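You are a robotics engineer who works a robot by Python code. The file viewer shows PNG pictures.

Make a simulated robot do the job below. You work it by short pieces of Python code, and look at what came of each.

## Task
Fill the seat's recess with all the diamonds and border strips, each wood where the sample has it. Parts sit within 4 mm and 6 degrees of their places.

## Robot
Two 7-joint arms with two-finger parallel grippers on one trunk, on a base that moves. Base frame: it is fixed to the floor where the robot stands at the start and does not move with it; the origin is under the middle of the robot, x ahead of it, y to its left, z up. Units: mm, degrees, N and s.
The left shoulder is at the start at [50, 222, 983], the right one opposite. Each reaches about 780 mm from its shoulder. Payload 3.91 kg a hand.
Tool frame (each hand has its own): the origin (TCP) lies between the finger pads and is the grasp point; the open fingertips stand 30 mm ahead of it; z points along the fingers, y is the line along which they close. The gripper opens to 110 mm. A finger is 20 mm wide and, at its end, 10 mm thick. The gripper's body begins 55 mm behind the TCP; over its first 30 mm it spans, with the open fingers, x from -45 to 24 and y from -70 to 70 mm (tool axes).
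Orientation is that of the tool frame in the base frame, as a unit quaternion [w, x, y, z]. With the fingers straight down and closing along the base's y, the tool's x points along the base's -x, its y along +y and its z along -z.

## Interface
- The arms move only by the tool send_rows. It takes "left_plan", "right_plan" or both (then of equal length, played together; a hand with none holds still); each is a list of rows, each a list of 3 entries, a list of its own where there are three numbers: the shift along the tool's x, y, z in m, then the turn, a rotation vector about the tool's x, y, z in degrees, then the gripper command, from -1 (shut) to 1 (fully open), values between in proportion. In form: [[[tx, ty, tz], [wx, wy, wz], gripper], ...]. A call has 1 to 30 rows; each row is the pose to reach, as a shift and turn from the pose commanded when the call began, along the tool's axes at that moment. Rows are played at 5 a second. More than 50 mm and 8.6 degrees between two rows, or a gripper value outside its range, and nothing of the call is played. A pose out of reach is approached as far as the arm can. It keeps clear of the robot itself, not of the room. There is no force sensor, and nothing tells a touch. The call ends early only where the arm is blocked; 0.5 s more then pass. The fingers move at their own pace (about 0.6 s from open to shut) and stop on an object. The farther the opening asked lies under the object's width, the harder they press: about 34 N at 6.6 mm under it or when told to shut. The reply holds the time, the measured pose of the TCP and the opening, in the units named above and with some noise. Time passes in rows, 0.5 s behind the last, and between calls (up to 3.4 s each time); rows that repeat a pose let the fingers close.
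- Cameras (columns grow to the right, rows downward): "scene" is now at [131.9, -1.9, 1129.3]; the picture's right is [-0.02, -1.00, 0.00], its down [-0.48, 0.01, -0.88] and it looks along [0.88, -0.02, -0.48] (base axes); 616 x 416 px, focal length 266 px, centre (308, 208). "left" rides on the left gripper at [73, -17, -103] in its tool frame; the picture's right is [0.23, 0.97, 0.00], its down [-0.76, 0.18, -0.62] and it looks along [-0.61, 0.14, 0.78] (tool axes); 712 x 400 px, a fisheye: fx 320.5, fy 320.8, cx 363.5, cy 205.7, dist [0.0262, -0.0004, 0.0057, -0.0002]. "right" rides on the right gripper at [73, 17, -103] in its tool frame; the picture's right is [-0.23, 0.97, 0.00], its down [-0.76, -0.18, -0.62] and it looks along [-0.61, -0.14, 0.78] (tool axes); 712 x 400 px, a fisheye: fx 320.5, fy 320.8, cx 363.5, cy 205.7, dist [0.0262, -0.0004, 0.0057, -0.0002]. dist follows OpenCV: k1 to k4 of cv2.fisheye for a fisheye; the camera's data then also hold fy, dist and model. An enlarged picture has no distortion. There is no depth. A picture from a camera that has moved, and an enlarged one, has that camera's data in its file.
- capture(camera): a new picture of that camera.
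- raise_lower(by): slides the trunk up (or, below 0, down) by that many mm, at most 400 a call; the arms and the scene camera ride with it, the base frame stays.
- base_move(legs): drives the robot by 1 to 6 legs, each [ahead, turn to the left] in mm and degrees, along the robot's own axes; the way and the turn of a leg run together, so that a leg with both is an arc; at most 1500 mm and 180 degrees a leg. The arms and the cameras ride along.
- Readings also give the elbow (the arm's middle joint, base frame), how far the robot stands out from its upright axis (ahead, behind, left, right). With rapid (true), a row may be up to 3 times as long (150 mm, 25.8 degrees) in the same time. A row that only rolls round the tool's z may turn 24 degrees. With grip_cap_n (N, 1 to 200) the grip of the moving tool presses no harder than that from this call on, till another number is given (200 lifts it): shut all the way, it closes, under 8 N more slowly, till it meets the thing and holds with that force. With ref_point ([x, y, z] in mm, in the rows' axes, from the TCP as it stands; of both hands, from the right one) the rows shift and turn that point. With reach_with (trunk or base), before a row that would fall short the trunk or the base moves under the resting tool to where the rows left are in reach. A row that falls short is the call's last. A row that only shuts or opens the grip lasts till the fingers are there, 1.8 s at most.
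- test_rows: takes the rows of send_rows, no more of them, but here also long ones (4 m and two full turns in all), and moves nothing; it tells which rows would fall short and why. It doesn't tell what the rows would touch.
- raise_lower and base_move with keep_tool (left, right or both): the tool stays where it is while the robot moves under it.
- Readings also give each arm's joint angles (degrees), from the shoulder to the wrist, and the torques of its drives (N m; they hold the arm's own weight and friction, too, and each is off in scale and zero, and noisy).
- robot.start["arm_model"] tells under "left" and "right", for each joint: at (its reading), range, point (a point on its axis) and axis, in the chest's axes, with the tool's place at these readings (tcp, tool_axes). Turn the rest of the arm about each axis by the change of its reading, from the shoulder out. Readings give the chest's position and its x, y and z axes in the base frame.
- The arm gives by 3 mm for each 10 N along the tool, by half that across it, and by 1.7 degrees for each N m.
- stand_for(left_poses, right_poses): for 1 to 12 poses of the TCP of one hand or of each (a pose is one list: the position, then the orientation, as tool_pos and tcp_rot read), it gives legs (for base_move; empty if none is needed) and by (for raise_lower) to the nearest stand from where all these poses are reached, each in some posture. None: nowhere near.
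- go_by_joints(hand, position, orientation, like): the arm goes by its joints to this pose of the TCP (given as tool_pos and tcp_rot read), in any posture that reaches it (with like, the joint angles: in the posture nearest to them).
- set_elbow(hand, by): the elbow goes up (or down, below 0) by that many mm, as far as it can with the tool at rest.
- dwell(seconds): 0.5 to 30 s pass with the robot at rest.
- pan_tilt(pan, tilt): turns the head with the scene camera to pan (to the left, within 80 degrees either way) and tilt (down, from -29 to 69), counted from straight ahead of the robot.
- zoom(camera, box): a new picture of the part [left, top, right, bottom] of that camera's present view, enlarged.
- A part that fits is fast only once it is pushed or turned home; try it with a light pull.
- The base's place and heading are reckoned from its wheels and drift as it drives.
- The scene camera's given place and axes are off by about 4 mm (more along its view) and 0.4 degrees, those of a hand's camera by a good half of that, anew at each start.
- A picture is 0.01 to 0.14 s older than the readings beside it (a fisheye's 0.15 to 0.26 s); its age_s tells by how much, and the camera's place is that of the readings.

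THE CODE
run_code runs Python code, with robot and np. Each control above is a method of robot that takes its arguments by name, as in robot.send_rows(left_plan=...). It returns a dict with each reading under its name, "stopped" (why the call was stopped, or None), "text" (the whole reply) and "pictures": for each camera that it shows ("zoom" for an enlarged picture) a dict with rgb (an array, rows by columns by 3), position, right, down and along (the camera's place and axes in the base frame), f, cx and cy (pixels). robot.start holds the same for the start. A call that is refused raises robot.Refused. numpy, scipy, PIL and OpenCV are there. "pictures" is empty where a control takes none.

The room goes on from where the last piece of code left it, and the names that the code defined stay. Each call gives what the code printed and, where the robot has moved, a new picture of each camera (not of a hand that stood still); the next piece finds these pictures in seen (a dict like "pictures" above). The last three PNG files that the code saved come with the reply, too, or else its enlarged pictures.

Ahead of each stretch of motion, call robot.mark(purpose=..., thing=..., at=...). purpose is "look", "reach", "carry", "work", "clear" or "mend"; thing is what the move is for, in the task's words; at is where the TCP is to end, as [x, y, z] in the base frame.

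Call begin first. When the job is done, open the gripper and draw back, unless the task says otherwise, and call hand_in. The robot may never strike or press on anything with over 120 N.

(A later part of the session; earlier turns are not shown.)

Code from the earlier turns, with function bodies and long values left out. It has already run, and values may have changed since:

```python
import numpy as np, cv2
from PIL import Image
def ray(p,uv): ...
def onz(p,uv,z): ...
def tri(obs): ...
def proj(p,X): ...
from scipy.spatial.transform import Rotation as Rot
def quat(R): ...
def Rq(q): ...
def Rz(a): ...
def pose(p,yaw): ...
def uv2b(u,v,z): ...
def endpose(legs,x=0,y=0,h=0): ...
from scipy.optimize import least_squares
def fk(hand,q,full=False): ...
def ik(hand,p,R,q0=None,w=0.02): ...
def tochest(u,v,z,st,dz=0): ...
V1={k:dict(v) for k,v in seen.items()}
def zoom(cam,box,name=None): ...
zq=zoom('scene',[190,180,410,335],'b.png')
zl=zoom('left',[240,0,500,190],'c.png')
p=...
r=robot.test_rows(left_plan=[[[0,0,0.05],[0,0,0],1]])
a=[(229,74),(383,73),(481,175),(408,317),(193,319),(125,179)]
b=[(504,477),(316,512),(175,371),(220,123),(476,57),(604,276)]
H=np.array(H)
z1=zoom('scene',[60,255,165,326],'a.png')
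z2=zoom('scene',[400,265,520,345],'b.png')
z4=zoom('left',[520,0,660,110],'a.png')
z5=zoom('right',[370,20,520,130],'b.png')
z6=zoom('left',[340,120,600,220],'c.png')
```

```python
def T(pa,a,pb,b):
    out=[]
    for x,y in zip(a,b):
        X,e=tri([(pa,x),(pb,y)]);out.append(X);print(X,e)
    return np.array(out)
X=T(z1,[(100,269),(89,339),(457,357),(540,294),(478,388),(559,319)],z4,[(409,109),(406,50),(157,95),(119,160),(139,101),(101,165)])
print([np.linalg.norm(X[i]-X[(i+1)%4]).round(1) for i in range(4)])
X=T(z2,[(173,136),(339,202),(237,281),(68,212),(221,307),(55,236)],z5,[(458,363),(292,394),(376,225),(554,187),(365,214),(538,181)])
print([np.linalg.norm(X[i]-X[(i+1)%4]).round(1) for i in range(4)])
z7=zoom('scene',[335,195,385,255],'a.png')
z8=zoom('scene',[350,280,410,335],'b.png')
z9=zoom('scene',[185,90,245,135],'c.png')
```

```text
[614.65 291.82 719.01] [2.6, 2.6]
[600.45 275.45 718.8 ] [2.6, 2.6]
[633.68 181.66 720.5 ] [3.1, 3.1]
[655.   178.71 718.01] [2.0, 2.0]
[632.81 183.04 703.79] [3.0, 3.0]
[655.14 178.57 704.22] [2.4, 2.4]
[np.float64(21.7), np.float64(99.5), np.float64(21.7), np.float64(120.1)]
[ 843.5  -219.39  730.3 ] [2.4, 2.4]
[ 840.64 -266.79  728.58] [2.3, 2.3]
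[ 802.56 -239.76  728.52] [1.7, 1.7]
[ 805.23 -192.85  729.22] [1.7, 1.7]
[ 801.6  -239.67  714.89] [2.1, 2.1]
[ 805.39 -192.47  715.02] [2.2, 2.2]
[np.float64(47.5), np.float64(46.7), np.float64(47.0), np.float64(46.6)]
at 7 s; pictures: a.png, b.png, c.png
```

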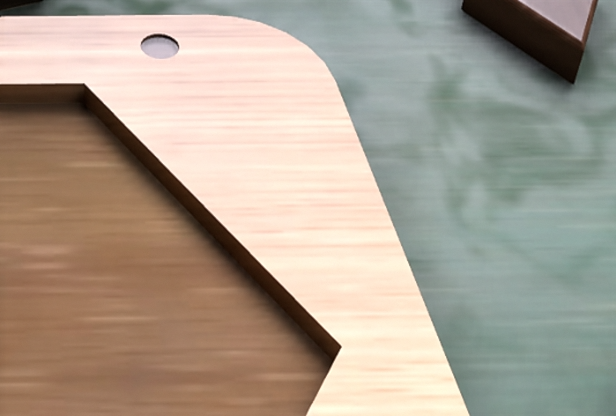

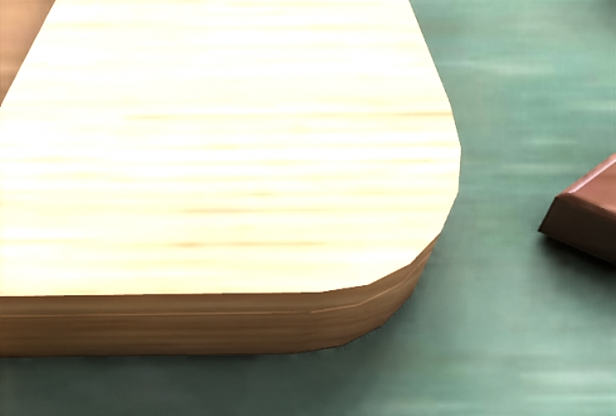

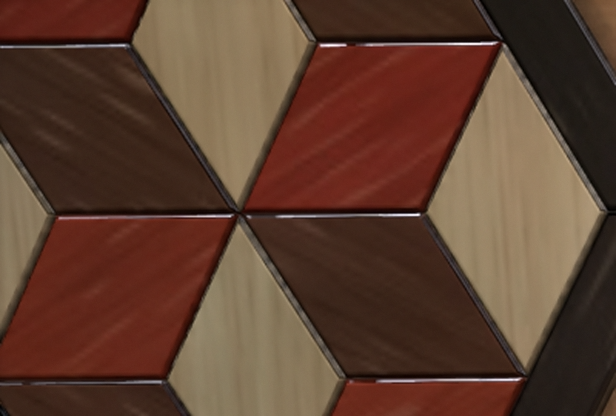

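```python
from scipy.ndimage import map_coordinates, gaussian_filter, gaussian_filter1d
from scipy.optimize import minimize
G=dict(zm=709.,t=14.5,dw=42.0,L=119.,w=18.3,c=1.0,Rh=122.,zr=728.4,dep=6.)
def rot2(a): a=np.radians(a); return np.array([[np.cos(a),-np.sin(a)],[np.sin(a),np.cos(a)]])
def outline(kind,G,inset=0.):
    # local CCW outline. diamond: long axis = x. strip: x along length, long side at -y ; origin mid-width
    if kind=='d':
        h=G['dw']-2*inset; return np.array([[h,0],[0,h/np.sqrt(3)],[-h,0],[0,-h/np.sqrt(3)]])
    w=G['w']-2*inset; L=G['L']-2*inset*np.sqrt(3); l=L-2*w/np.sqrt(3)
    return np.array([[-L/2,-w/2],[L/2,-w/2],[l/2,w/2],[-l/2,w/2]])
def prism(kind,pose3,G,z0):
    o=outline(kind,G)@rot2(pose3[2]).T+pose3[:2]
    return np.c_[o,np.full(4,z0)],np.c_[o,np.full(4,z0+G['t'])]
def zoom_at(cam,pic,X,m=6,minsz=60):
    uv=proj(pic,X); lo=uv.min(0)-m; hi=uv.max(0)+m; c=(lo+hi)/2
    h,w=pic['rgb'].shape[:2]
    sz=np.maximum(hi-lo,minsz); lo=np.maximum(c-sz/2,0); hi=np.minimum(c+sz/2,[w,h])
    if (hi-lo).min()<12: return None
    return zoom(cam,[round(lo[0]),round(lo[1]),round(hi[0]),round(hi[1])])
init={'sA':(85,242),'sB':(103,277),'sC':(113,308),'sD':(179,203),'sE':(226,184),'sF':(301,190),
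'L0':(153,241),'L1':(419,256),'L2':(431,190),'L3':(469,189),'B0':(392,190),'B1':(446,217),'B2':(489,218),'B3':(438,303),'R0':(467,255),'R1':(518,254),'R2':(497,304),'R3':(553,302)}
kindof=lambda k:'s' if k[0]=='s' else 'd'
SC=V1['scene']; PC={}; tiles={}
for k,uv in init.items():
    c=onz(SC,uv,G['zm']+G['t']); r=70 if k[0]=='s' else 50
    X=np.array([c+[r*np.cos(a),r*np.sin(a),dz] for a in np.arange(0,6.3,.5) for dz in (0,-15)])
    z=zoom_at('scene',SC,X,2); tiles[k]=z
    im=z['rgb'].astype(float); im=gaussian_filter(im,(1,1,0))
    ng=((im[...,1]-im[...,0])/(im[...,1]+im[...,0]+10)<0.03)|(im.max(2)<35)
    ng=cv2.resize(ng.astype(np.float32),None,fx=.5,fy=.5,interpolation=cv2.INTER_AREA)*2-1
    def sc(p):
        b,t=prism(kindof(k),np.array(p),G,G['zm']); h=cv2.convexHull((proj(z,np.r_[b,t])/2*16).astype(np.int32))
        m=np.zeros(ng.shape,np.uint8); cv2.fillConvexPoly(m,h,255,cv2.LINE_AA,4); return -(ng*m).sum()/255
    best=min([minimize(sc,[c[0],c[1],a],method='Nelder-Mead',options=dict(initial_simplex=np.array([c[0],c[1],a])+np.r_[[[0,0,0]],np.diag([4,4,10])],xatol=.1,fatol=1)) for a in range(0,360 if k[0]=='s' else 180,30)],key=lambda r:r.fun)
    PC[k]=best.x; print(k,best.x)
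def draw(z,polys,col=(0,255,255),im=None):
    im=z['rgb'].copy() if im is None else im
    for p in polys: cv2.polylines(im,[(proj(z,p)*16).astype(np.int32)],True,col,1,cv2.LINE_AA,4)
    return im
ims=[cv2.resize(draw(tiles[k],prism(kindof(k),PC[k],G,G['zm'])),(370,250),interpolation=cv2.INTER_AREA) for k in PC]
ims+= [ims[0]*0]*2
Image.fromarray(np.vstack([np.hstack(ims[i*4:i*4+4]) for i in range(5)])).save('a.png')
```

```text
sA [688.52 445.12 371.9 ]
sB [659.35 290.71 295.96]
sC [623.78 230.92 109.43]
sD [857.87 312.44 204.37]
sE [972.45 253.09 -50.65]
sF [917.42  64.6  292.71]
L0 [749.78 276.77  59.52]
L1 [ 910.97 -193.96  200.73]
L2 [1120.88 -200.84  111.38]
L3 [1157.05 -283.14   24.03]
B0 [1085.04 -118.26   28.87]
B1 [1033.95 -238.64   25.43]
B2 [1070.22 -321.27  118.53]
B3 [ 823.74 -231.28  116.07]
R0 [ 947.21 -276.48  111.21]
R1 [ 983.03 -358.88   20.71]
R2 [ 860.37 -314.25   25.33]
R3 [ 896.33 -396.89  -60.73]
at 7 s; pictures: a.png
```

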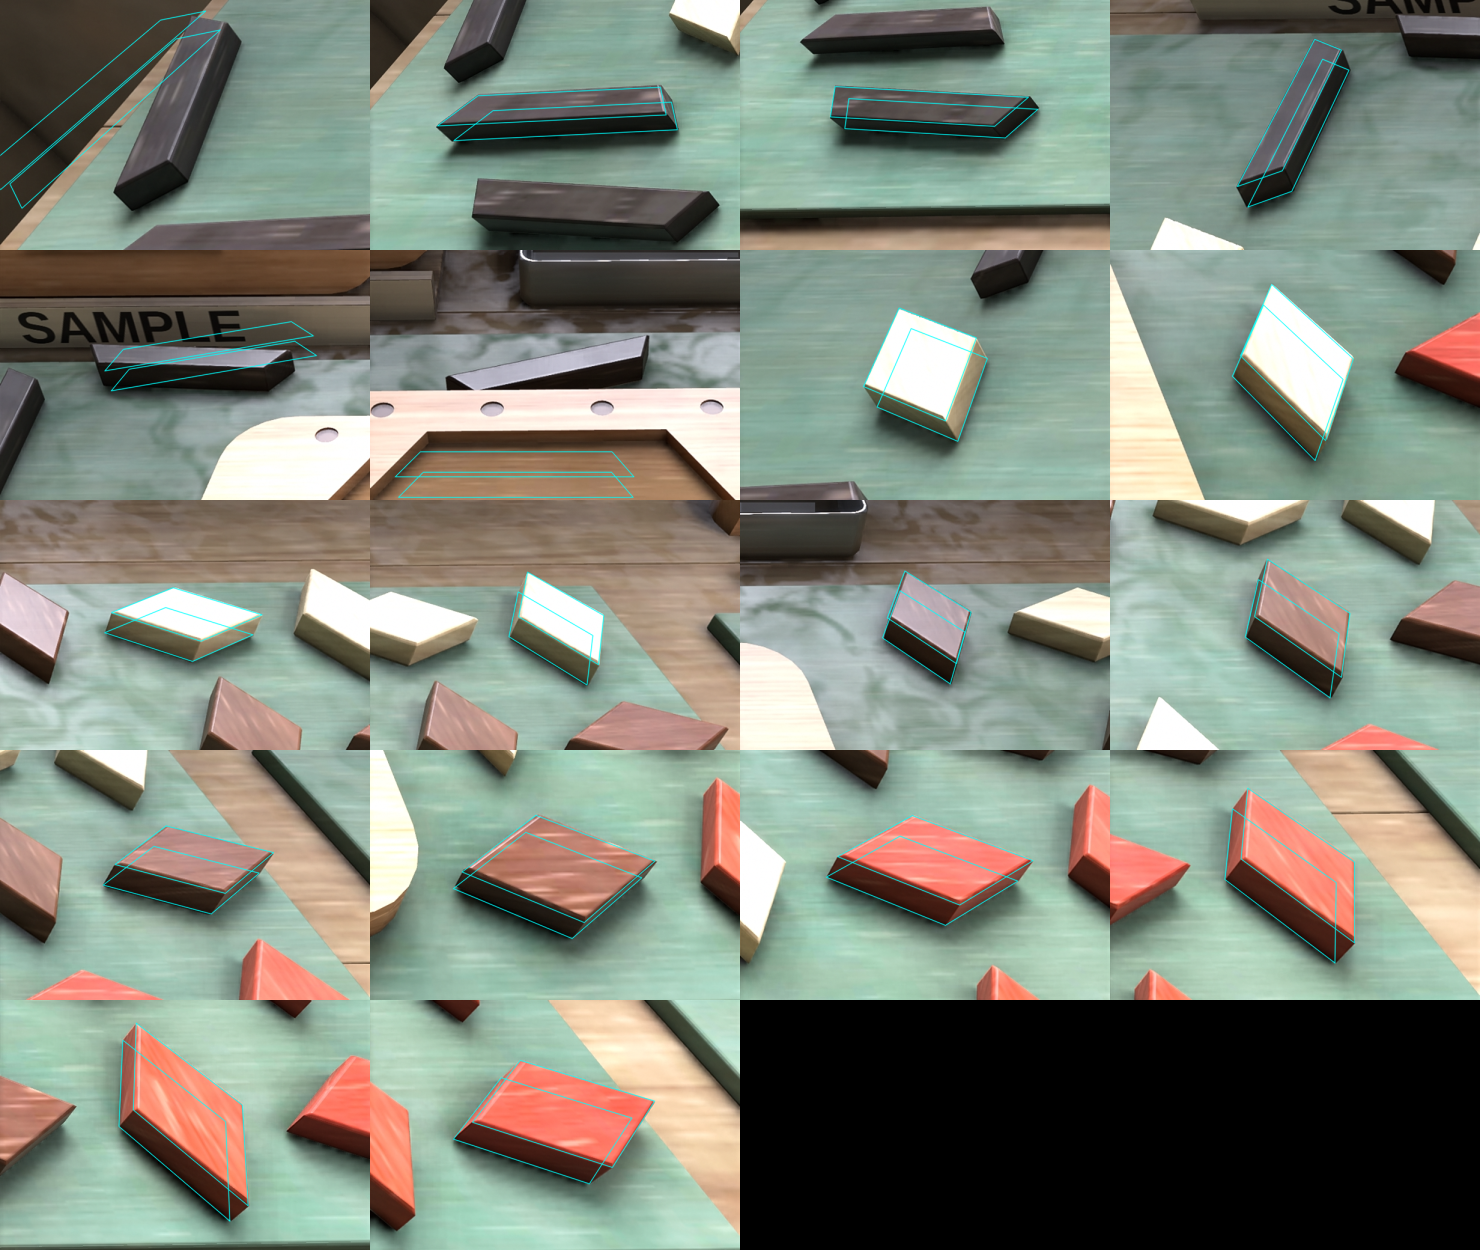

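```python
def strip_from(z,longA,longB,shortpt,zt):
    a,b,s=[onz(z,np.array(p)*1.665,zt)[:2] for p in (longA,longB,shortpt)]
    d=(b-a)/np.linalg.norm(b-a); n=np.array([-d[1],d[0]])
    if n@(s-a)<0: d=-d;n=-n
    c=(a+b)/2+n*G['w']/2; print(np.linalg.norm(b-a)); return np.r_[c,np.degrees(np.arctan2(d[1],d[0]))]
zt=G['zm']+G['t']
PC['sA']=strip_from(tiles['sA'],(190,16),(114,191),(170,161),zt)
PC['sE']=strip_from(tiles['sE'],(93,94),(292,101),(268,117),zt)
PC['sF']=strip_from(tiles['sF'],(76,126),(277,86),(242,106),zt)
print(PC['sA'],PC['sE'],PC['sF'])
lib=r'''
def nrm(v): v=np.array(v,float); return v/np.linalg.norm(v)
def ortho(M): u,s,vt=np.linalg.svd(M); return u@vt
MNT={'left':(np.array([73,-17,-103.]),None),'right':(np.array([73,17,-103.]),None)}
def _m(h):
    p=robot.start['pictures'][h]; return ortho(Rq(robot.start[h+'_tcp_rot']).T@np.c_[p['right'],p['down'],p['along']])
def _nom(sg):
    al=nrm([-0.607,0.1413*sg,0.782]); rt=nrm([al[1],-al[0],0]); return np.c_[rt,np.cross(al,rt),al]
MNT={'left':(np.array([73,-17,-103.]),_nom(1)),'right':(np.array([73,17,-103.]),_nom(-1))}
DM={'left':np.zeros(6),'right':np.zeros(6),'scene':np.zeros(6)}
def corr(o,R,d): return o+R@d[:3],R@Rot.from_rotvec(np.radians(d[3:])).as_matrix()
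class View:
    def __init__(s,cam,pic,gap=110.):
        s.cam=cam; s.pic=pic; s.o=np.array(pic['position'],float); s.R=ortho(np.c_[pic['right'],pic['down'],pic['along']]); s.tiles=[]; s.d=np.zeros(6); s.gap=gap
    def tool(s,d=None):
        d=s.d if d is None else d
        o,R=corr(s.o,s.R,d); t,M=MNT[s.cam]; Rt=R@M.T; return o-Rt@t,Rt
    def pose(s,d=None,dm=None):
        return corr(*corr(s.o,s.R,s.d if d is None else d),DM[s.cam] if dm is None else dm)
    def cp(s,t=None):
        o,R=s.pose(); p=dict(s.pic if t is None else t); p.update(position=o,right=R[:,0],down=R[:,1],along=R[:,2]); return p
    def shoot(s,X,m=6,minsz=60):
        z=zoom_at(s.cam,s.cp(),X,m,minsz)
        if z is not None:
            z['sm']=gaussian_filter(np.sqrt(z['rgb'].astype(np.float32)+4),(.8,.8,0)); s.tiles.append(z)
        return z
def cvx(poly,z0,z1,o=np.zeros(3),R=np.eye(3)):
    N=[];D=[]
    for i in range(len(poly)):
        e=poly[(i+1)%len(poly)]-poly[i]; n=nrm([e[1],-e[0],0]); N.append(n); D.append(n[:2]@poly[i])
    N+= [[0,0,1],[0,0,-1]]; D+=[z1,-z0]; N=np.array(N)@R.T; return N,np.array(D)+N@o
def rect(x0,x1,y0,y1): return np.array([[x0,y0],[x1,y0],[x1,y1],[x0,y1]],float)
def hidden(o,X,occ):
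    h=np.zeros(len(X),bool); d=X-o
    for N,D in occ:
        a=d@N.T; b=D-N@o
        with np.errstate(divide='ignore',invalid='ignore'): t=b/a
        tin=np.where(a<0,t,0).max(1); tout=np.where(a>0,t,1).min(1)
        h|=(np.maximum(tin,0)<np.minimum(tout,1)-1e-6)
    return h
def grip_occ(v):
    if v.cam=='scene': return []
    o,R=v.tool(); g=v.gap/2
    return [cvx(rect(-12.5,12.5,g-.8,g+15),0,31.5,o,R),cvx(rect(-12.5,12.5,-g-15,-g+.8),0,31.5,o,R),cvx(rect(-14,14,g-.8,g+24),-55,2,o,R),cvx(rect(-14,14,-g-24,-g+.8),-55,2,o,R),cvx(rect(-45,27,-80,80),-90,-52,o,R)]
def piece_edges(kind,o,R,G):
    # o: centre of the bottom face, R: axes. returns array [4 sides][4 types][2][3]
    f=outline(kind,G); i=outline(kind,G,G['c']); t=G['t']; E=np.zeros((4,4,2,3))
    for k in range(4):
        j=(k+1)%4
        E[k,0]=[[*i[k],t],[*i[j],t]]; E[k,1]=[[*f[k],t-G['c']],[*f[j],t-G['c']]]; E[k,2]=[[*f[k],0],[*f[j],0]]; E[k,3]=[[*f[k],0],[*f[k],t-G['c']]]
    return E@R.T+o
def piece_sel(kind,o,R,G,cam,bottom=True):
    f=outline(kind,G); c=R.T@(cam-o); out=[]; vis=[]
    for k in range(4):
        e=f[(k+1)%4]-f[k]; n=nrm([e[1],-e[0]]); a=n@(c[:2]-f[k]); b=c[2]-G['t']; vis.append(a>0)
        if a<=0: out.append((k,1 if a+b>0 else 0,1.))
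        else:
            out.append((k,4,.3))
            if bottom and a/b>.2: out.append((k,2,.5))
    for k in range(4):
        if vis[k]!=vis[k-1]: out.append((k,3,1.))
    return out
def pedge(E,k,ty): return (E[k,0]+E[k,1])/2 if ty==4 else E[k,ty]
def hexpts(S,r,z):
    a=np.radians(S[2]+30+60*np.arange(6)); return np.c_[S[0]+r*np.cos(a),S[1]+r*np.sin(a),np.full(6,z)]
def measure(v,A,B,occ,W=2.,step=6.,end=2.,minS=.12,sign=None):
    # returns unit rays (camera frame) of edge points found near segment AB; W search half width in mm
    o,R=v.pose(); Ln=np.linalg.norm(B-A)
    if Ln<2*end+2: return np.zeros((0,3))
    n=max(1,int((Ln-2*end)/step)); ts=np.linspace(end,Ln-end,n+1)/Ln; out=[]
    for t0,t1 in zip(ts[:-1],ts[1:]):
        X=A+np.outer(np.linspace(t0,t1,9),B-A); X=X[~hidden(o,X,occ)]
        if len(X)<6: continue
        C=(X-o)@R
        if C[:,2].min()<10: continue
        best=None
        for z in v.tiles:
            uv=C[:,:2]/C[:,2:]*z['f']+[z['cx'],z['cy']]; sc=z['f']/C[:,2].mean(); h,w=z['rgb'].shape[:2]; m=W*sc+4
            if uv.min()>m and uv[:,0].max()<w-m and uv[:,1].max()<h-m and (best is None or sc>best[2]): best=(z,uv,sc)
        if best is None: continue
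        z,uv,sc=best; d=uv[-1]-uv[0]
        if np.linalg.norm(d)<2: continue
        uv=uv[0]+np.outer(np.linspace(0,1,15),d); d=nrm(d); nn=np.array([-d[1],d[0]]); s=np.arange(-W*sc-2,W*sc+2,.5)
        Q=uv[:,None]+s[None,:,None]*nn
        pr=np.stack([map_coordinates(z['sm'][...,c],[Q[...,1],Q[...,0]],order=1,mode='nearest').mean(0) for c in range(3)],1)
        g=np.linalg.norm(gaussian_filter1d(pr,1.2,axis=0,order=1),axis=1)*2
        pk=[i for i in range(3,len(s)-3) if g[i]>=g[i-1] and g[i]>g[i+1] and g[i]>minS]
        if not pk: continue
        i=max(pk,key=lambda i:g[i]*np.exp(-.5*(s[i]/sc/(W*.6))**2)); ds=.5*(g[i-1]-g[i+1])/(g[i-1]-2*g[i]+g[i+1])
        q=uv.mean(0)+nn*(s[i]+.5*ds); out.append(nrm([(q[0]-z['cx'])/z['f'],(q[1]-z['cy'])/z['f'],1]))
    return np.array(out).reshape(-1,3)
def eres(o,R,AB,rays):
    a,b=(AB-o)@R; n=np.cross(a,b); n/=np.linalg.norm(n); return rays@n*np.linalg.norm(a+b)/2
def flat(p,z): return np.array([p[0],p[1],z]),Rz(p[2])
def pocc(kind,o,R,G,sh=.7): return cvx(outline(kind,G,sh),0,G['t']-1.2,o,R)
'''
exec(lib)
print(MNT['left'][1],_m('left'),MNT['right'][1],_m('right'),sep='\n')
SEAT=np.array([844.7,13.7,0.]); d=H[0]+H[1]-H[3]-H[4]; SEAT[2]=np.degrees(np.arctan2(d[1],d[0])); print(SEAT)
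VW={c:View(c,V1[c]) for c in V1}
for c,v in VW.items():
    for k in PC:
        b,t=prism(kindof(k),PC[k],G,G['zm']); uv=proj(v.pic,t.mean(0))[0]
        if 0<uv[0]<v.pic['rgb'].shape[1] and 0<uv[1]<v.pic['rgb'].shape[0]: v.shoot(np.r_[b,t],10)
    hp=hexpts(SEAT,122,728.4)
    for i in range(6):
        uv=proj(v.pic,(hp[i]+hp[i-1])/2)[0]
        if 0<uv[0]<v.pic['rgb'].shape[1] and 0<uv[1]<v.pic['rgb'].shape[0]: v.shoot(hp[[i-1,i]],10)
    print(c,len(v.tiles))
```

```text
119.44708519568326
118.22369967877972
118.27786075269555
[ 703.02  406.72 -139.71] [956.78 257.36 109.37] [997.85  79.13 130.71]
[[ 0.23 -0.76 -0.61]
 [ 0.97  0.18  0.14]
 [ 0.   -0.62  0.78]]
[[ 0.23 -0.76 -0.61]
 [ 0.97  0.18  0.14]
 [ 0.   -0.62  0.78]]
[[-0.23 -0.76 -0.61]
 [ 0.97 -0.18 -0.14]
 [ 0.   -0.62  0.78]]
[[-0.23 -0.76 -0.61]
 [ 0.97 -0.18 -0.14]
 [-0.   -0.62  0.78]]
[844.7   13.7   23.46]
scene 24
right 17
left 22
at 7 s; pictures: 118_zoom.png, 119_zoom.png, 120_zoom.png
```

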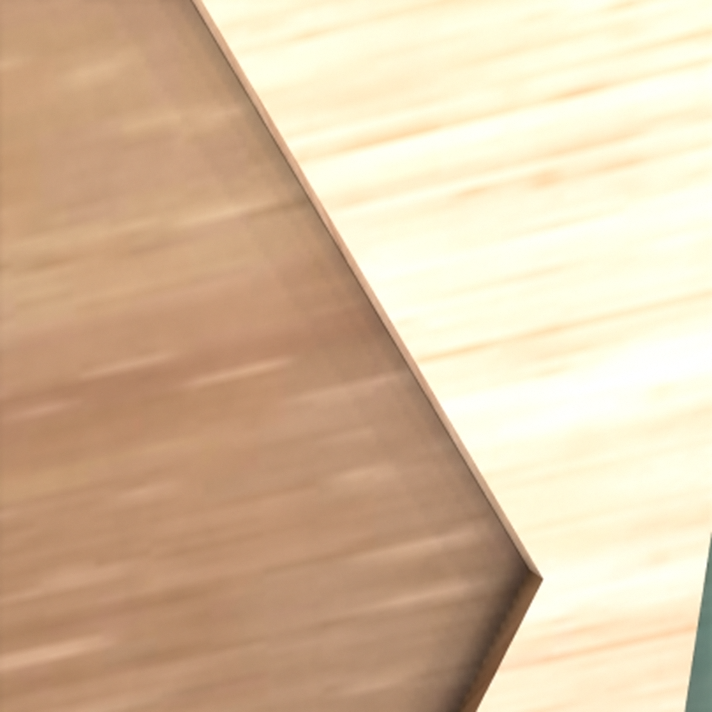

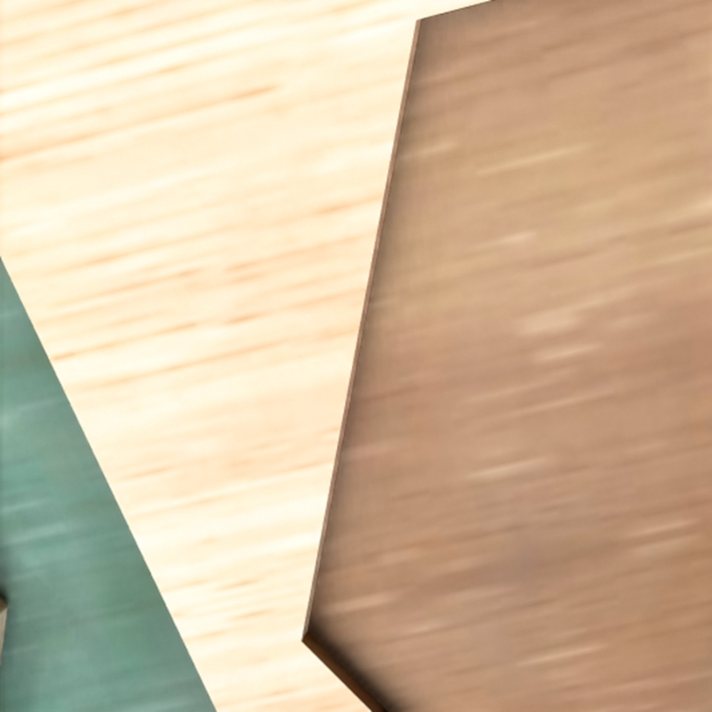

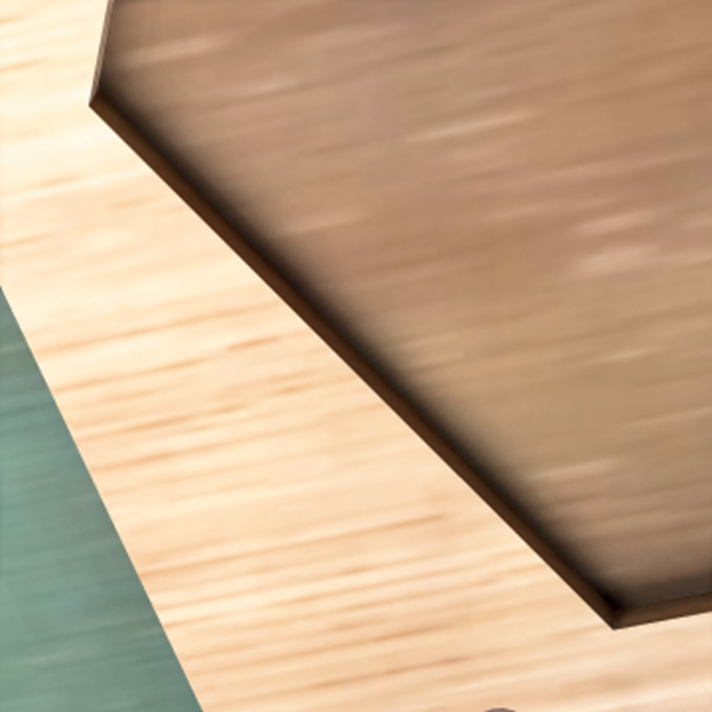

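```python
lib2=r'''
SIGM={'scene':np.array([3,3,5,.35,.35,.35]),'left':np.array([2,2,2.5,.2,.2,.2]),'right':np.array([2,2,2.5,.2,.2,.2])}
def seat_edges(S,G):
    top=hexpts(S,G['Rh'],G['zr']); bot=hexpts(S,G['Rh'],G['zr']-G['dep']); E=[]
    for i in range(6): E.append(top[[i-1,i]])     # side i faces direction 60*i
    for i in range(6): E.append(bot[[i-1,i]])
    R=Rz(S[2]); o=np.array([S[0],S[1],G['zr']])
    xf,xn,yl,yr=G['xf'],G['xn'],G['yl'],G['yr']
    for a,b in [((xf,-95),(xf,95)),((-xn,-95),(-xn,95)),((-90,yl),(90,yl)),((-90,-yr),(90,-yr))]: E.append(np.array([[*a,0],[*b,0]])@R.T+o)
    return np.array(E)
def seat_occ(S,G):
    o=np.array([S[0],S[1],0]); return [cvx(rect(-G['xn']+1,G['xf']-1,-G['yr']+1,G['yl']-1),G['zm'],G['zr']-.5,o,Rz(S[2]))]
'''
exec(lib2)
man=[('scene',zq,a,'left',zl,b) for a,b in zip([(229,74),(383,73),(481,175),(408,317),(193,319),(125,179)],[(504,477),(316,512),(175,371),(220,123),(476,57),(604,276)])]
man+=[('scene',z1,a,'left',z4,b) for a,b in zip([(100,269),(89,339),(457,357),(540,294)],[(409,109),(406,50),(157,95),(119,160)])]
man+=[('scene',z2,a,'right',z5,b) for a,b in zip([(173,136),(339,202),(237,281),(68,212),(426,84),(578,199),(587,345),(424,207)],[(458,363),(292,394),(376,225),(554,187),(227,587),(92,541),(71,374),(218,440)])]
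cams=['scene','left','right']
def f(x):
    r=[]
    for i,c in enumerate(cams): DM[c]=x[6*i:6*i+6]; r+=list(DM[c]/SIGM[c])
    for j,(c1,p1,a,c2,p2,b) in enumerate(man):
        X=np.array([*x[20+2*j:22+2*j],x[18] if j<6 else x[19]])
        for c,p,u in ((c1,p1,a),(c2,p2,b)): r+=list((proj(VW[c].cp(p),X)[0]-u)*500/p['f']/.6)
    return np.array(r)
x0=np.r_[np.zeros(18),728,723,np.concatenate([tri([(m[1],m[2]),(m[4],m[5])])[0][:2] for m in man])]
r=least_squares(f,x0); f(r.x); print(r.x[:20],np.abs(r.fun).max())
G['zr']=r.x[18]; G['zm']=r.x[19]-G['t']; SEAT[:2]=r.x[20:32].reshape(6,2).mean(0)
# carry part poses over to the corrected scene camera
for k in PC:
    uv=proj(SC,[*PC[k][:2],723.5])[0]; PC[k][:2]=onz(VW['scene'].cp(),uv,r.x[19])[:2]
sp=VW['scene'].cp(zq)
for uv in [(300,46),(300,376),(80,205),(530,200)]: print(Rz(-SEAT[2])@(onz(sp,uv,G['zr'])-[*SEAT[:2],0]))
```

```text
[  1.29  -1.3    1.66   0.24  -0.07  -0.09   0.93  -0.49  -3.07   0.12   0.08   0.1   -0.02  -0.11   2.83   0.02  -0.08   0.04 739.98 730.03] 1.8477558843311541
[137.43   5.15 739.98]
[-136.3    -0.27  739.98]
[-22.34 143.73 739.98]
[ -21.4  -147.2   739.98]
at 7 s; pictures: none, as the robot has not moved
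```

```python
G.update(xf=137.4,xn=136.3,yl=143.7,yr=147.2,dw=41.5,L=117.5,w=18.2,Rh=119)
hp=r.x[20:32].reshape(6,2); G['Rh']=np.linalg.norm(hp-hp.mean(0),axis=1).mean(); print(G)
keys=list(PC); gk=['zm','t','dw','L','w','Rh','zr','dep','xf','xn','yl','yr']
def collect(W):
    obs=[]
    for c,v in VW.items():
        o,_=v.pose(); go=grip_occ(v); po=[pocc(kindof(k),*flat(PC[k],G['zm']),G) for k in keys]; so=seat_occ(SEAT,G)
        for k in keys:
            E=piece_edges(kindof(k),*flat(PC[k],G['zm']),G)
            for s,ty,w in piece_sel(kindof(k),*flat(PC[k],G['zm']),G,o):
                rays=measure(v,*pedge(E,s,ty),go+po+so,W=W,step=12 if ty!=3 else 8)
                if len(rays): obs.append((c,k,s,ty,w,rays))
        E=seat_edges(SEAT,G)
        for i in range(16):
            if 6<=i<12:
                n=Rz(SEAT[2]+60*(i-6))[:,0]; dd=E[i].mean(0)-o
                if n@dd/-dd[2]<.5: continue
            rays=measure(v,*E[i],go,W=W if not 6<=i<12 else 1.2,step=15)
            if len(rays): obs.append((c,'seat',i,0,1. if not 6<=i<12 else .3,rays))
    return obs
def setx(x):
    for i,c in enumerate(cams): DM[c]=x[6*i:6*i+6]
    for i,k in enumerate(gk): G[k]=x[18+i]
    n=18+len(gk); SEAT[:]=x[n:n+3]
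    for i,k in enumerate(keys): PC[k]=x[n+3+3*i:n+6+3*i].copy()
def getx(): return np.concatenate([DM[c] for c in cams]+[[G[k] for k in gk],SEAT]+[PC[k] for k in keys])
def fb(x,obs,x0):
    setx(x); r=[DM[c]/SIGM[c] for c in cams]+[(x-x0)[18:]/30]
    EE={k:piece_edges(kindof(k),*flat(PC[k],G['zm']),G) for k in keys}; SE=seat_edges(SEAT,G); PP={c:VW[c].pose() for c in cams}
    for c,k,s,ty,w,rays in obs:
        e=eres(*PP[c],SE[s] if k=='seat' else pedge(EE[k],s,ty),rays)/.3
        r.append(w*np.sign(e)*np.sqrt(np.log1p(e*e)))
    return np.concatenate(r)
for c in cams:
    E=seat_edges(SEAT,G)
    for i in range(12,16): VW[c].shoot(E[i],6)
import time
for W in (4,3,2,1.5):
    t0=time.time(); obs=collect(W); x0=getx(); r=least_squares(fb,x0,args=(obs,x0),max_nfev=12); setx(r.x)
    print(W,len(r.fun),np.sqrt(np.mean(r.fun**2)).round(2),{k:round(float(v),2) for k,v in G.items()},SEAT,DM,time.time()-t0)
C=np.linalg.inv(r.jac.T@r.jac); print(np.sqrt(np.diag(C))[:33])
Image.fromarray(draw(VW['left'].cp(zl),[hexpts(SEAT,G['Rh'],G['zr'])]+[p for k in PC for p in prism(kindof(k),PC[k],G,G['zm'])])).save('a.png')
Image.fromarray(draw(VW['left'].cp(z4),[p for k in PC for p in prism(kindof(k),PC[k],G,G['zm'])])).save('b.png')
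Image.fromarray(draw(VW['right'].cp(z5),[p for k in PC for p in prism(kindof(k),PC[k],G,G['zm'])])).save('c.png')
```

```text
{'zm': np.float64(715.5332311855398), 't': 14.5, 'dw': 41.5, 'L': 117.5, 'w': 18.2, 'c': 1.0, 'Rh': np.float64(119.32916303531148), 'zr': np.float64(739.9849238159665), 'dep': 6.0, 'xf': 137.4, 'xn': 136.3, 'yl': 143.7, 'yr': 147.2}
4 1195 0.53 {'zm': 718.23, 't': 15.89, 'dw': 40.73, 'L': 117.46, 'w': 18.9, 'c': 1.0, 'Rh': 118.68, 'zr': 743.1, 'dep': 5.91, 'xf': 134.55, 'xn': 134.57, 'yl': 142.84, 'yr': 145.93} [838.41  10.76  23.57] {'left': array([ 0.53, -1.72, -3.78,  0.06,  0.06,  0.06]), 'right': array([ 1.48,  0.34,  2.76,  0.28, -0.1 ,  0.14]), 'scene': array([ 3.2 , -1.97,  2.97,  0.17, -0.18, -0.05])} 21.228286266326904
3 1194 0.47 {'zm': 718.86, 't': 15.91, 'dw': 40.66, 'L': 117.27, 'w': 18.86, 'c': 1.0, 'Rh': 118.51, 'zr': 743.75, 'dep': 5.71, 'xf': 134.36, 'xn': 134.37, 'yl': 142.66, 'yr': 145.64} [838.07  10.57  23.57] {'left': array([ 0.39, -1.89, -3.95,  0.06,  0.06,  0.07]), 'right': array([ 1.58,  0.29,  2.71,  0.31, -0.09,  0.15]), 'scene': array([ 3.23, -2.08,  2.95,  0.18, -0.18, -0.04])} 23.514267921447754
2 1186 0.41 {'zm': 718.57, 't': 15.9, 'dw': 40.7, 'L': 117.34, 'w': 18.88, 'c': 1.0, 'Rh': 118.6, 'zr': 743.5, 'dep': 5.61, 'xf': 134.45, 'xn': 134.45, 'yl': 142.7, 'yr': 145.75} [838.06  10.68  23.57] {'left': array([ 0.46, -1.85, -3.91,  0.07,  0.06,  0.07]), 'right': array([ 1.45,  0.33,  2.68,  0.31, -0.09,  0.15]), 'scene': array([ 3.08, -1.97,  2.87,  0.18, -0.18, -0.04])} 23.30356478691101
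1.5 1190 0.39 {'zm': 718.24, 't': 15.91, 'dw': 40.74, 'L': 117.43, 'w': 18.88, 'c': 1.0, 'Rh': 118.68, 'zr': 743.21, 'dep': 5.53, 'xf': 134.55, 'xn': 134.55, 'yl': 142.79, 'yr': 145.87} [838.18  10.8   23.57] {'left': array([ 0.51, -1.75, -3.84,  0.07,  0.06,  0.06]), 'right': array([ 1.36,  0.27,  2.64,  0.3 , -0.09,  0.15]), 'scene': array([ 3.05, -1.92,  2.84,  0.17, -0.18, -0.05])} 21.312001705169678
[1.5  1.51 1.71 0.04 0.1  0.09 1.57 1.4  1.65 0.07 0.08 0.1  1.76 1.35 1.67 0.05 0.09 0.1  3.53 0.17 0.32 0.92 0.18 0.91 3.35 0.4  1.04 1.04 1.12
 1.13 1.81 1.89 0.13]
at 7 s; pictures: a.png, b.png, c.png
```

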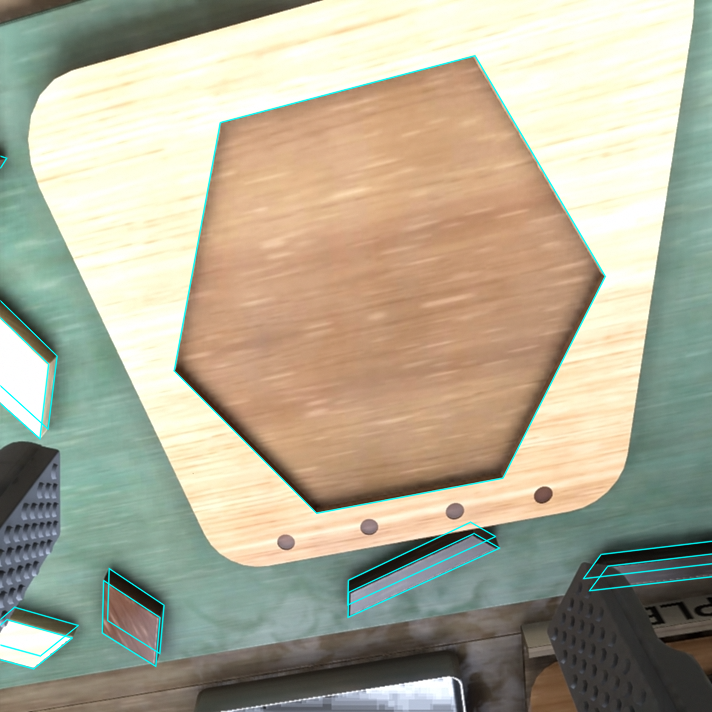

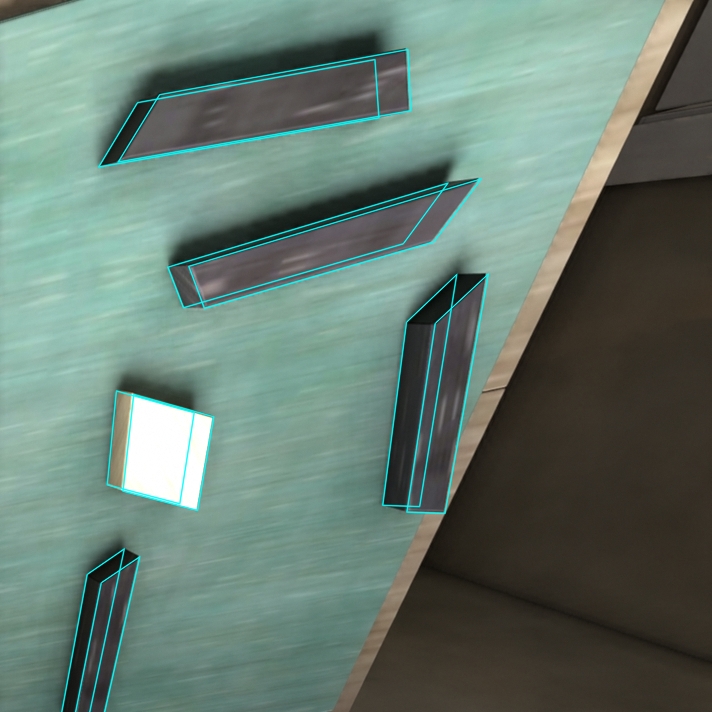

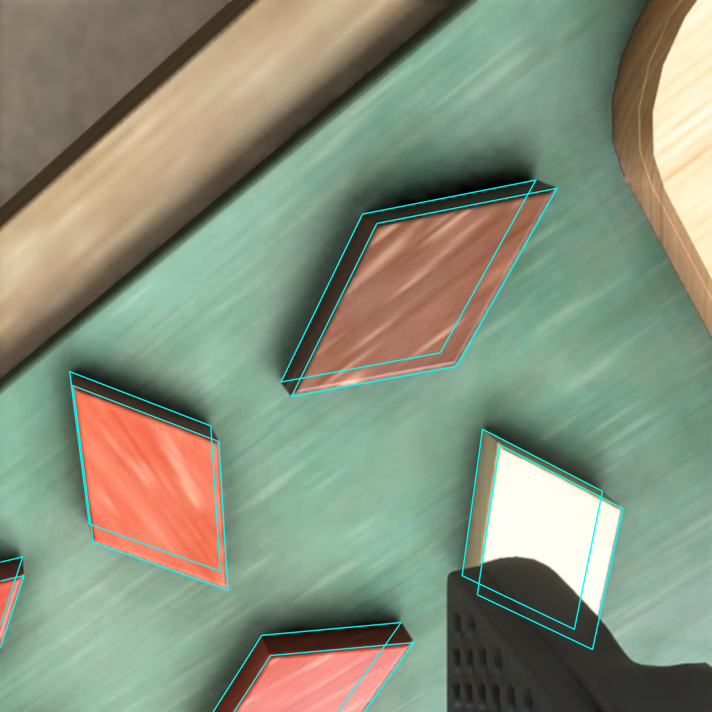

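```python
def toolpic(h,t,dm=None):
    o,R=corr(*MNT[h],DM[h] if dm is None else dm); p=dict(t); p.update(position=o,right=R[:,0],down=R[:,1],along=R[:,2]); return p
FT={}
for h in ('left','right'):
    ims=[]
    for sg in (-1,1):
        X=np.array([[x,sg*y,z] for x in (-10,10) for y in (55,65) for z in (0,30)],float)
        z=zoom_at(h,toolpic(h,V1[h]),X,6); FT[h,sg]=z
        pl=np.array([[-10,sg*55,-20],[-10,sg*55,30],[10,sg*55,30],[10,sg*55,-20]],float)
        ims.append(draw(toolpic(h,z),[pl]))
    Image.fromarray(np.hstack(ims)).save(h+'.png')
```

```text
at 7 s; pictures: left.png, right.png
```

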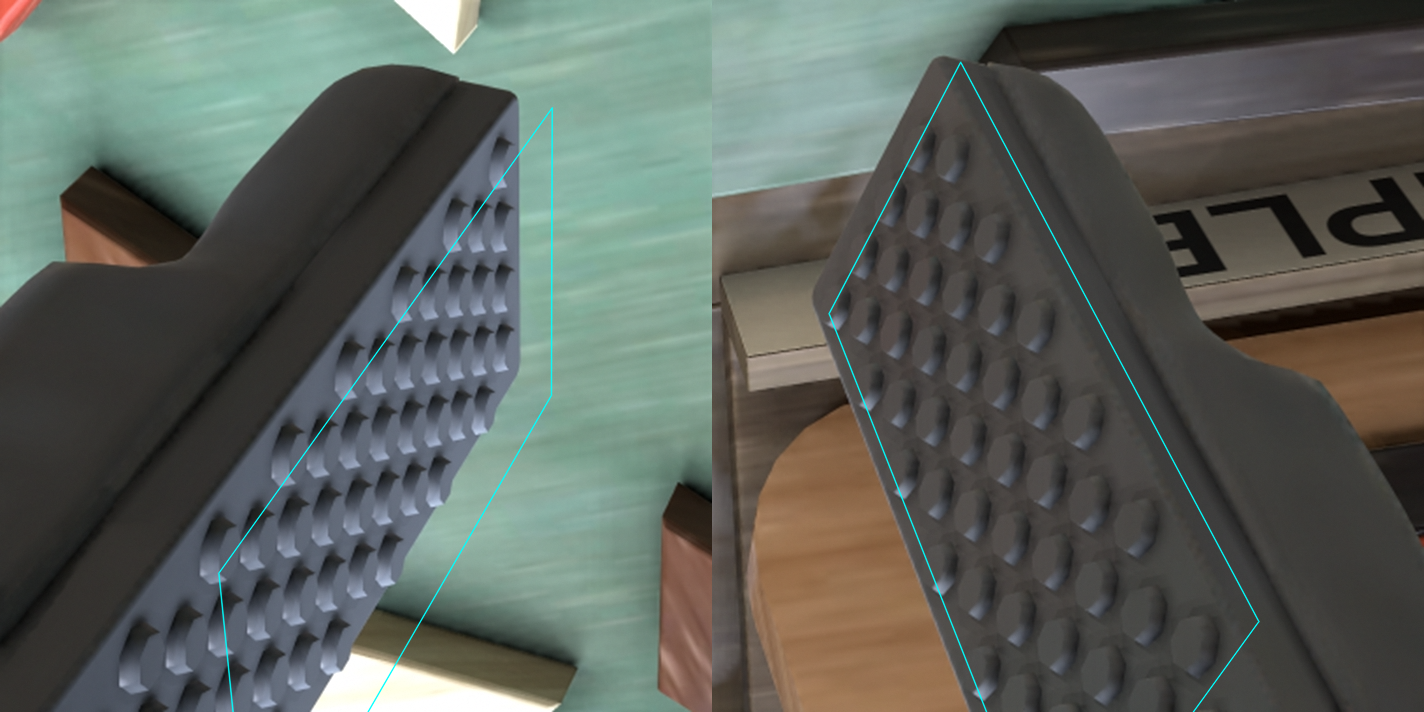

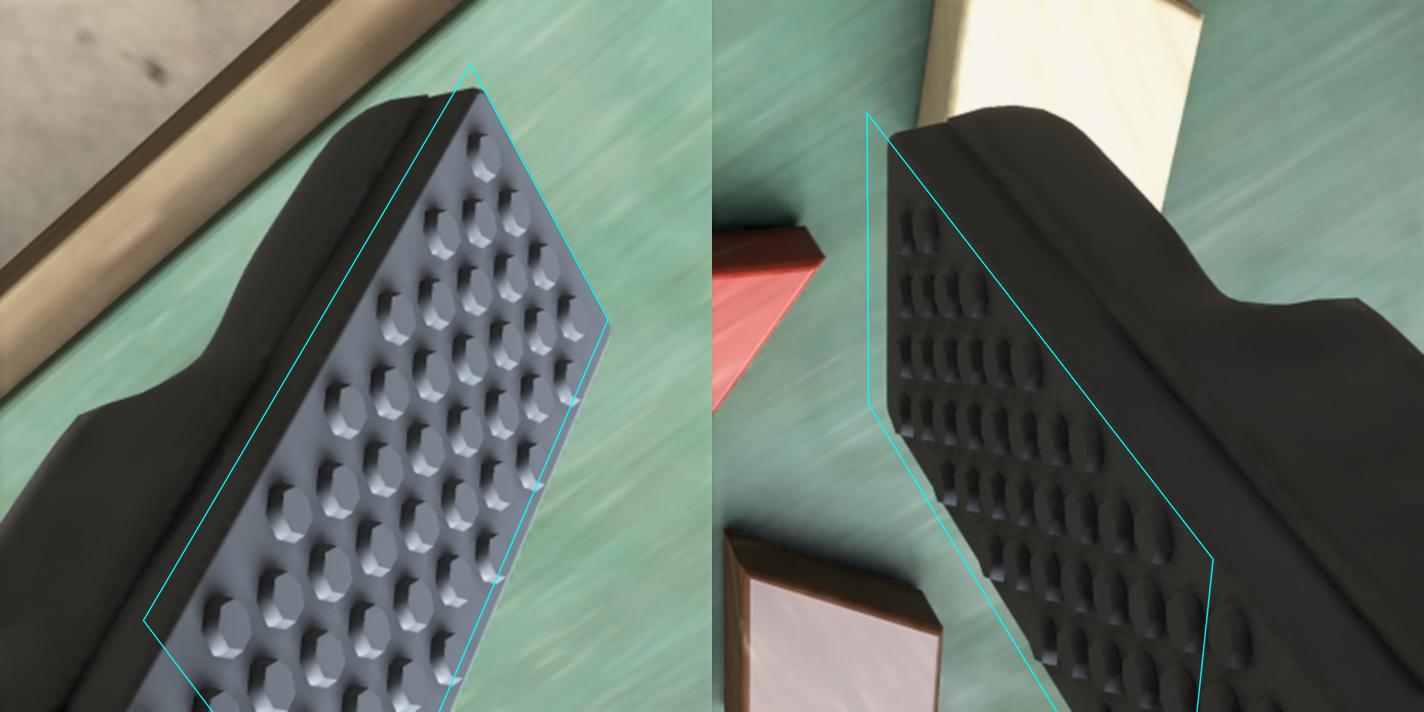

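```python
cor={('left',-1):[(520,95),(520,372)],('left',1):[(227,54),(99,298)],('right',-1):[(480,87),(613,327)],('right',1):[(175,137),(175,415)]}
def f(x):
    r=[]
    for i,h in enumerate(('left','right')):
        dm=np.r_[x[3*i:3*i+3],DM[h][3:]]
        for sg in (-1,1): r+=list((proj(toolpic(h,FT[h,sg],dm),[[x[6],sg*55.6,30],[-x[6],sg*55.6,30]])-cor[h,sg]).ravel())
    return np.array(r)
r=least_squares(f,np.r_[np.zeros(6),10]); print(r.x,r.fun)
DMold={k:v.copy() for k,v in DM.items()}
DM['left'][:3]=r.x[:3]; DM['right'][:3]=r.x[3:6]; hw=r.x[6]
class TV(View):
    def __init__(s,h,tl):
        s.cam=h; s.o,s.R=MNT[h]; s.d=np.zeros(6); s.tiles=tl; s.pic=V1[h]
        for z in tl: z['sm']=gaussian_filter(np.sqrt(z['rgb'].astype(np.float32)+4),(.8,.8,0))
def fed(sg,hw,e): 
    y=sg*(55+e); return np.array([[[hw,y,30],[-hw,y,30]],[[hw,y,30],[hw,y,-15]],[[-hw,y,30],[-hw,y,-5]]])
FO=[]
for h in ('left','right'):
    tv=TV(h,[FT[h,-1],FT[h,1]])
    for sg in (-1,1):
        for j,AB in enumerate(fed(sg,hw,.6)):
            rays=measure(tv,*AB,[],W=.8,step=3,minS=.05); FO.append((h,sg,j,rays)); print(h,sg,j,eres(*tv.pose(),AB,rays))
for h in ('left','right'):
    Image.fromarray(np.hstack([draw(toolpic(h,FT[h,sg]),list(fed(sg,hw,.6))) for sg in (-1,1)])).save(h+'.png')
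```

```text
[ 2.09 -0.71 -4.41  0.53 -0.64  1.96  9.64] [-1.25  1.39  0.48  1.82 -1.06 -0.79  2.04 -2.58  1.34  0.42 -0.37  3.68 -0.48 -2.15 -0.53 -1.69]
left -1 0 [0.03 0.04 0.05 0.05 0.04]
left -1 1 [0.16 0.17 0.17 0.18 0.17 0.18 0.18 0.18 0.19 0.21 0.22 0.22 0.23]
left -1 2 [ 0.17 -0.08  0.19  0.18 -0.09  0.21  0.2   0.17  0.17 -0.05]
left 1 0 [0.19 0.2  0.2  0.16 0.28]
left 1 1 [-0.14 -0.12 -0.16 -0.18 -0.18 -0.14 -0.15 -0.16 -0.2  -0.16 -0.15 -0.18  0.14]
left 1 2 [0.2  0.22 0.35 0.17 0.19 0.2  0.22 0.22 0.24 0.25]
right -1 0 [-0.1  -0.1  -0.1  -0.11 -0.11]
right -1 1 [ 0.02  0.01  0.01  0.01 -0.   -0.01 -0.01 -0.02 -0.02 -0.03 -0.03 -0.04 -0.05]
right -1 2 [0.11 0.1  0.11 0.1  0.09 0.11 0.1  0.09 0.09 0.09]
right 1 0 [-0.02 -0.02 -0.01 -0.    0.01]
right 1 1 [-0.14 -0.39 -0.14  0.01 -0.01  0.41  0.04  0.39  0.04  0.05  0.44  0.06  0.04]
right 1 2 [-0.01 -0.02  0.03 -0.01 -0.02  0.03 -0.01 -0.    0.04]
at 7 s; pictures: left.png, right.png
```

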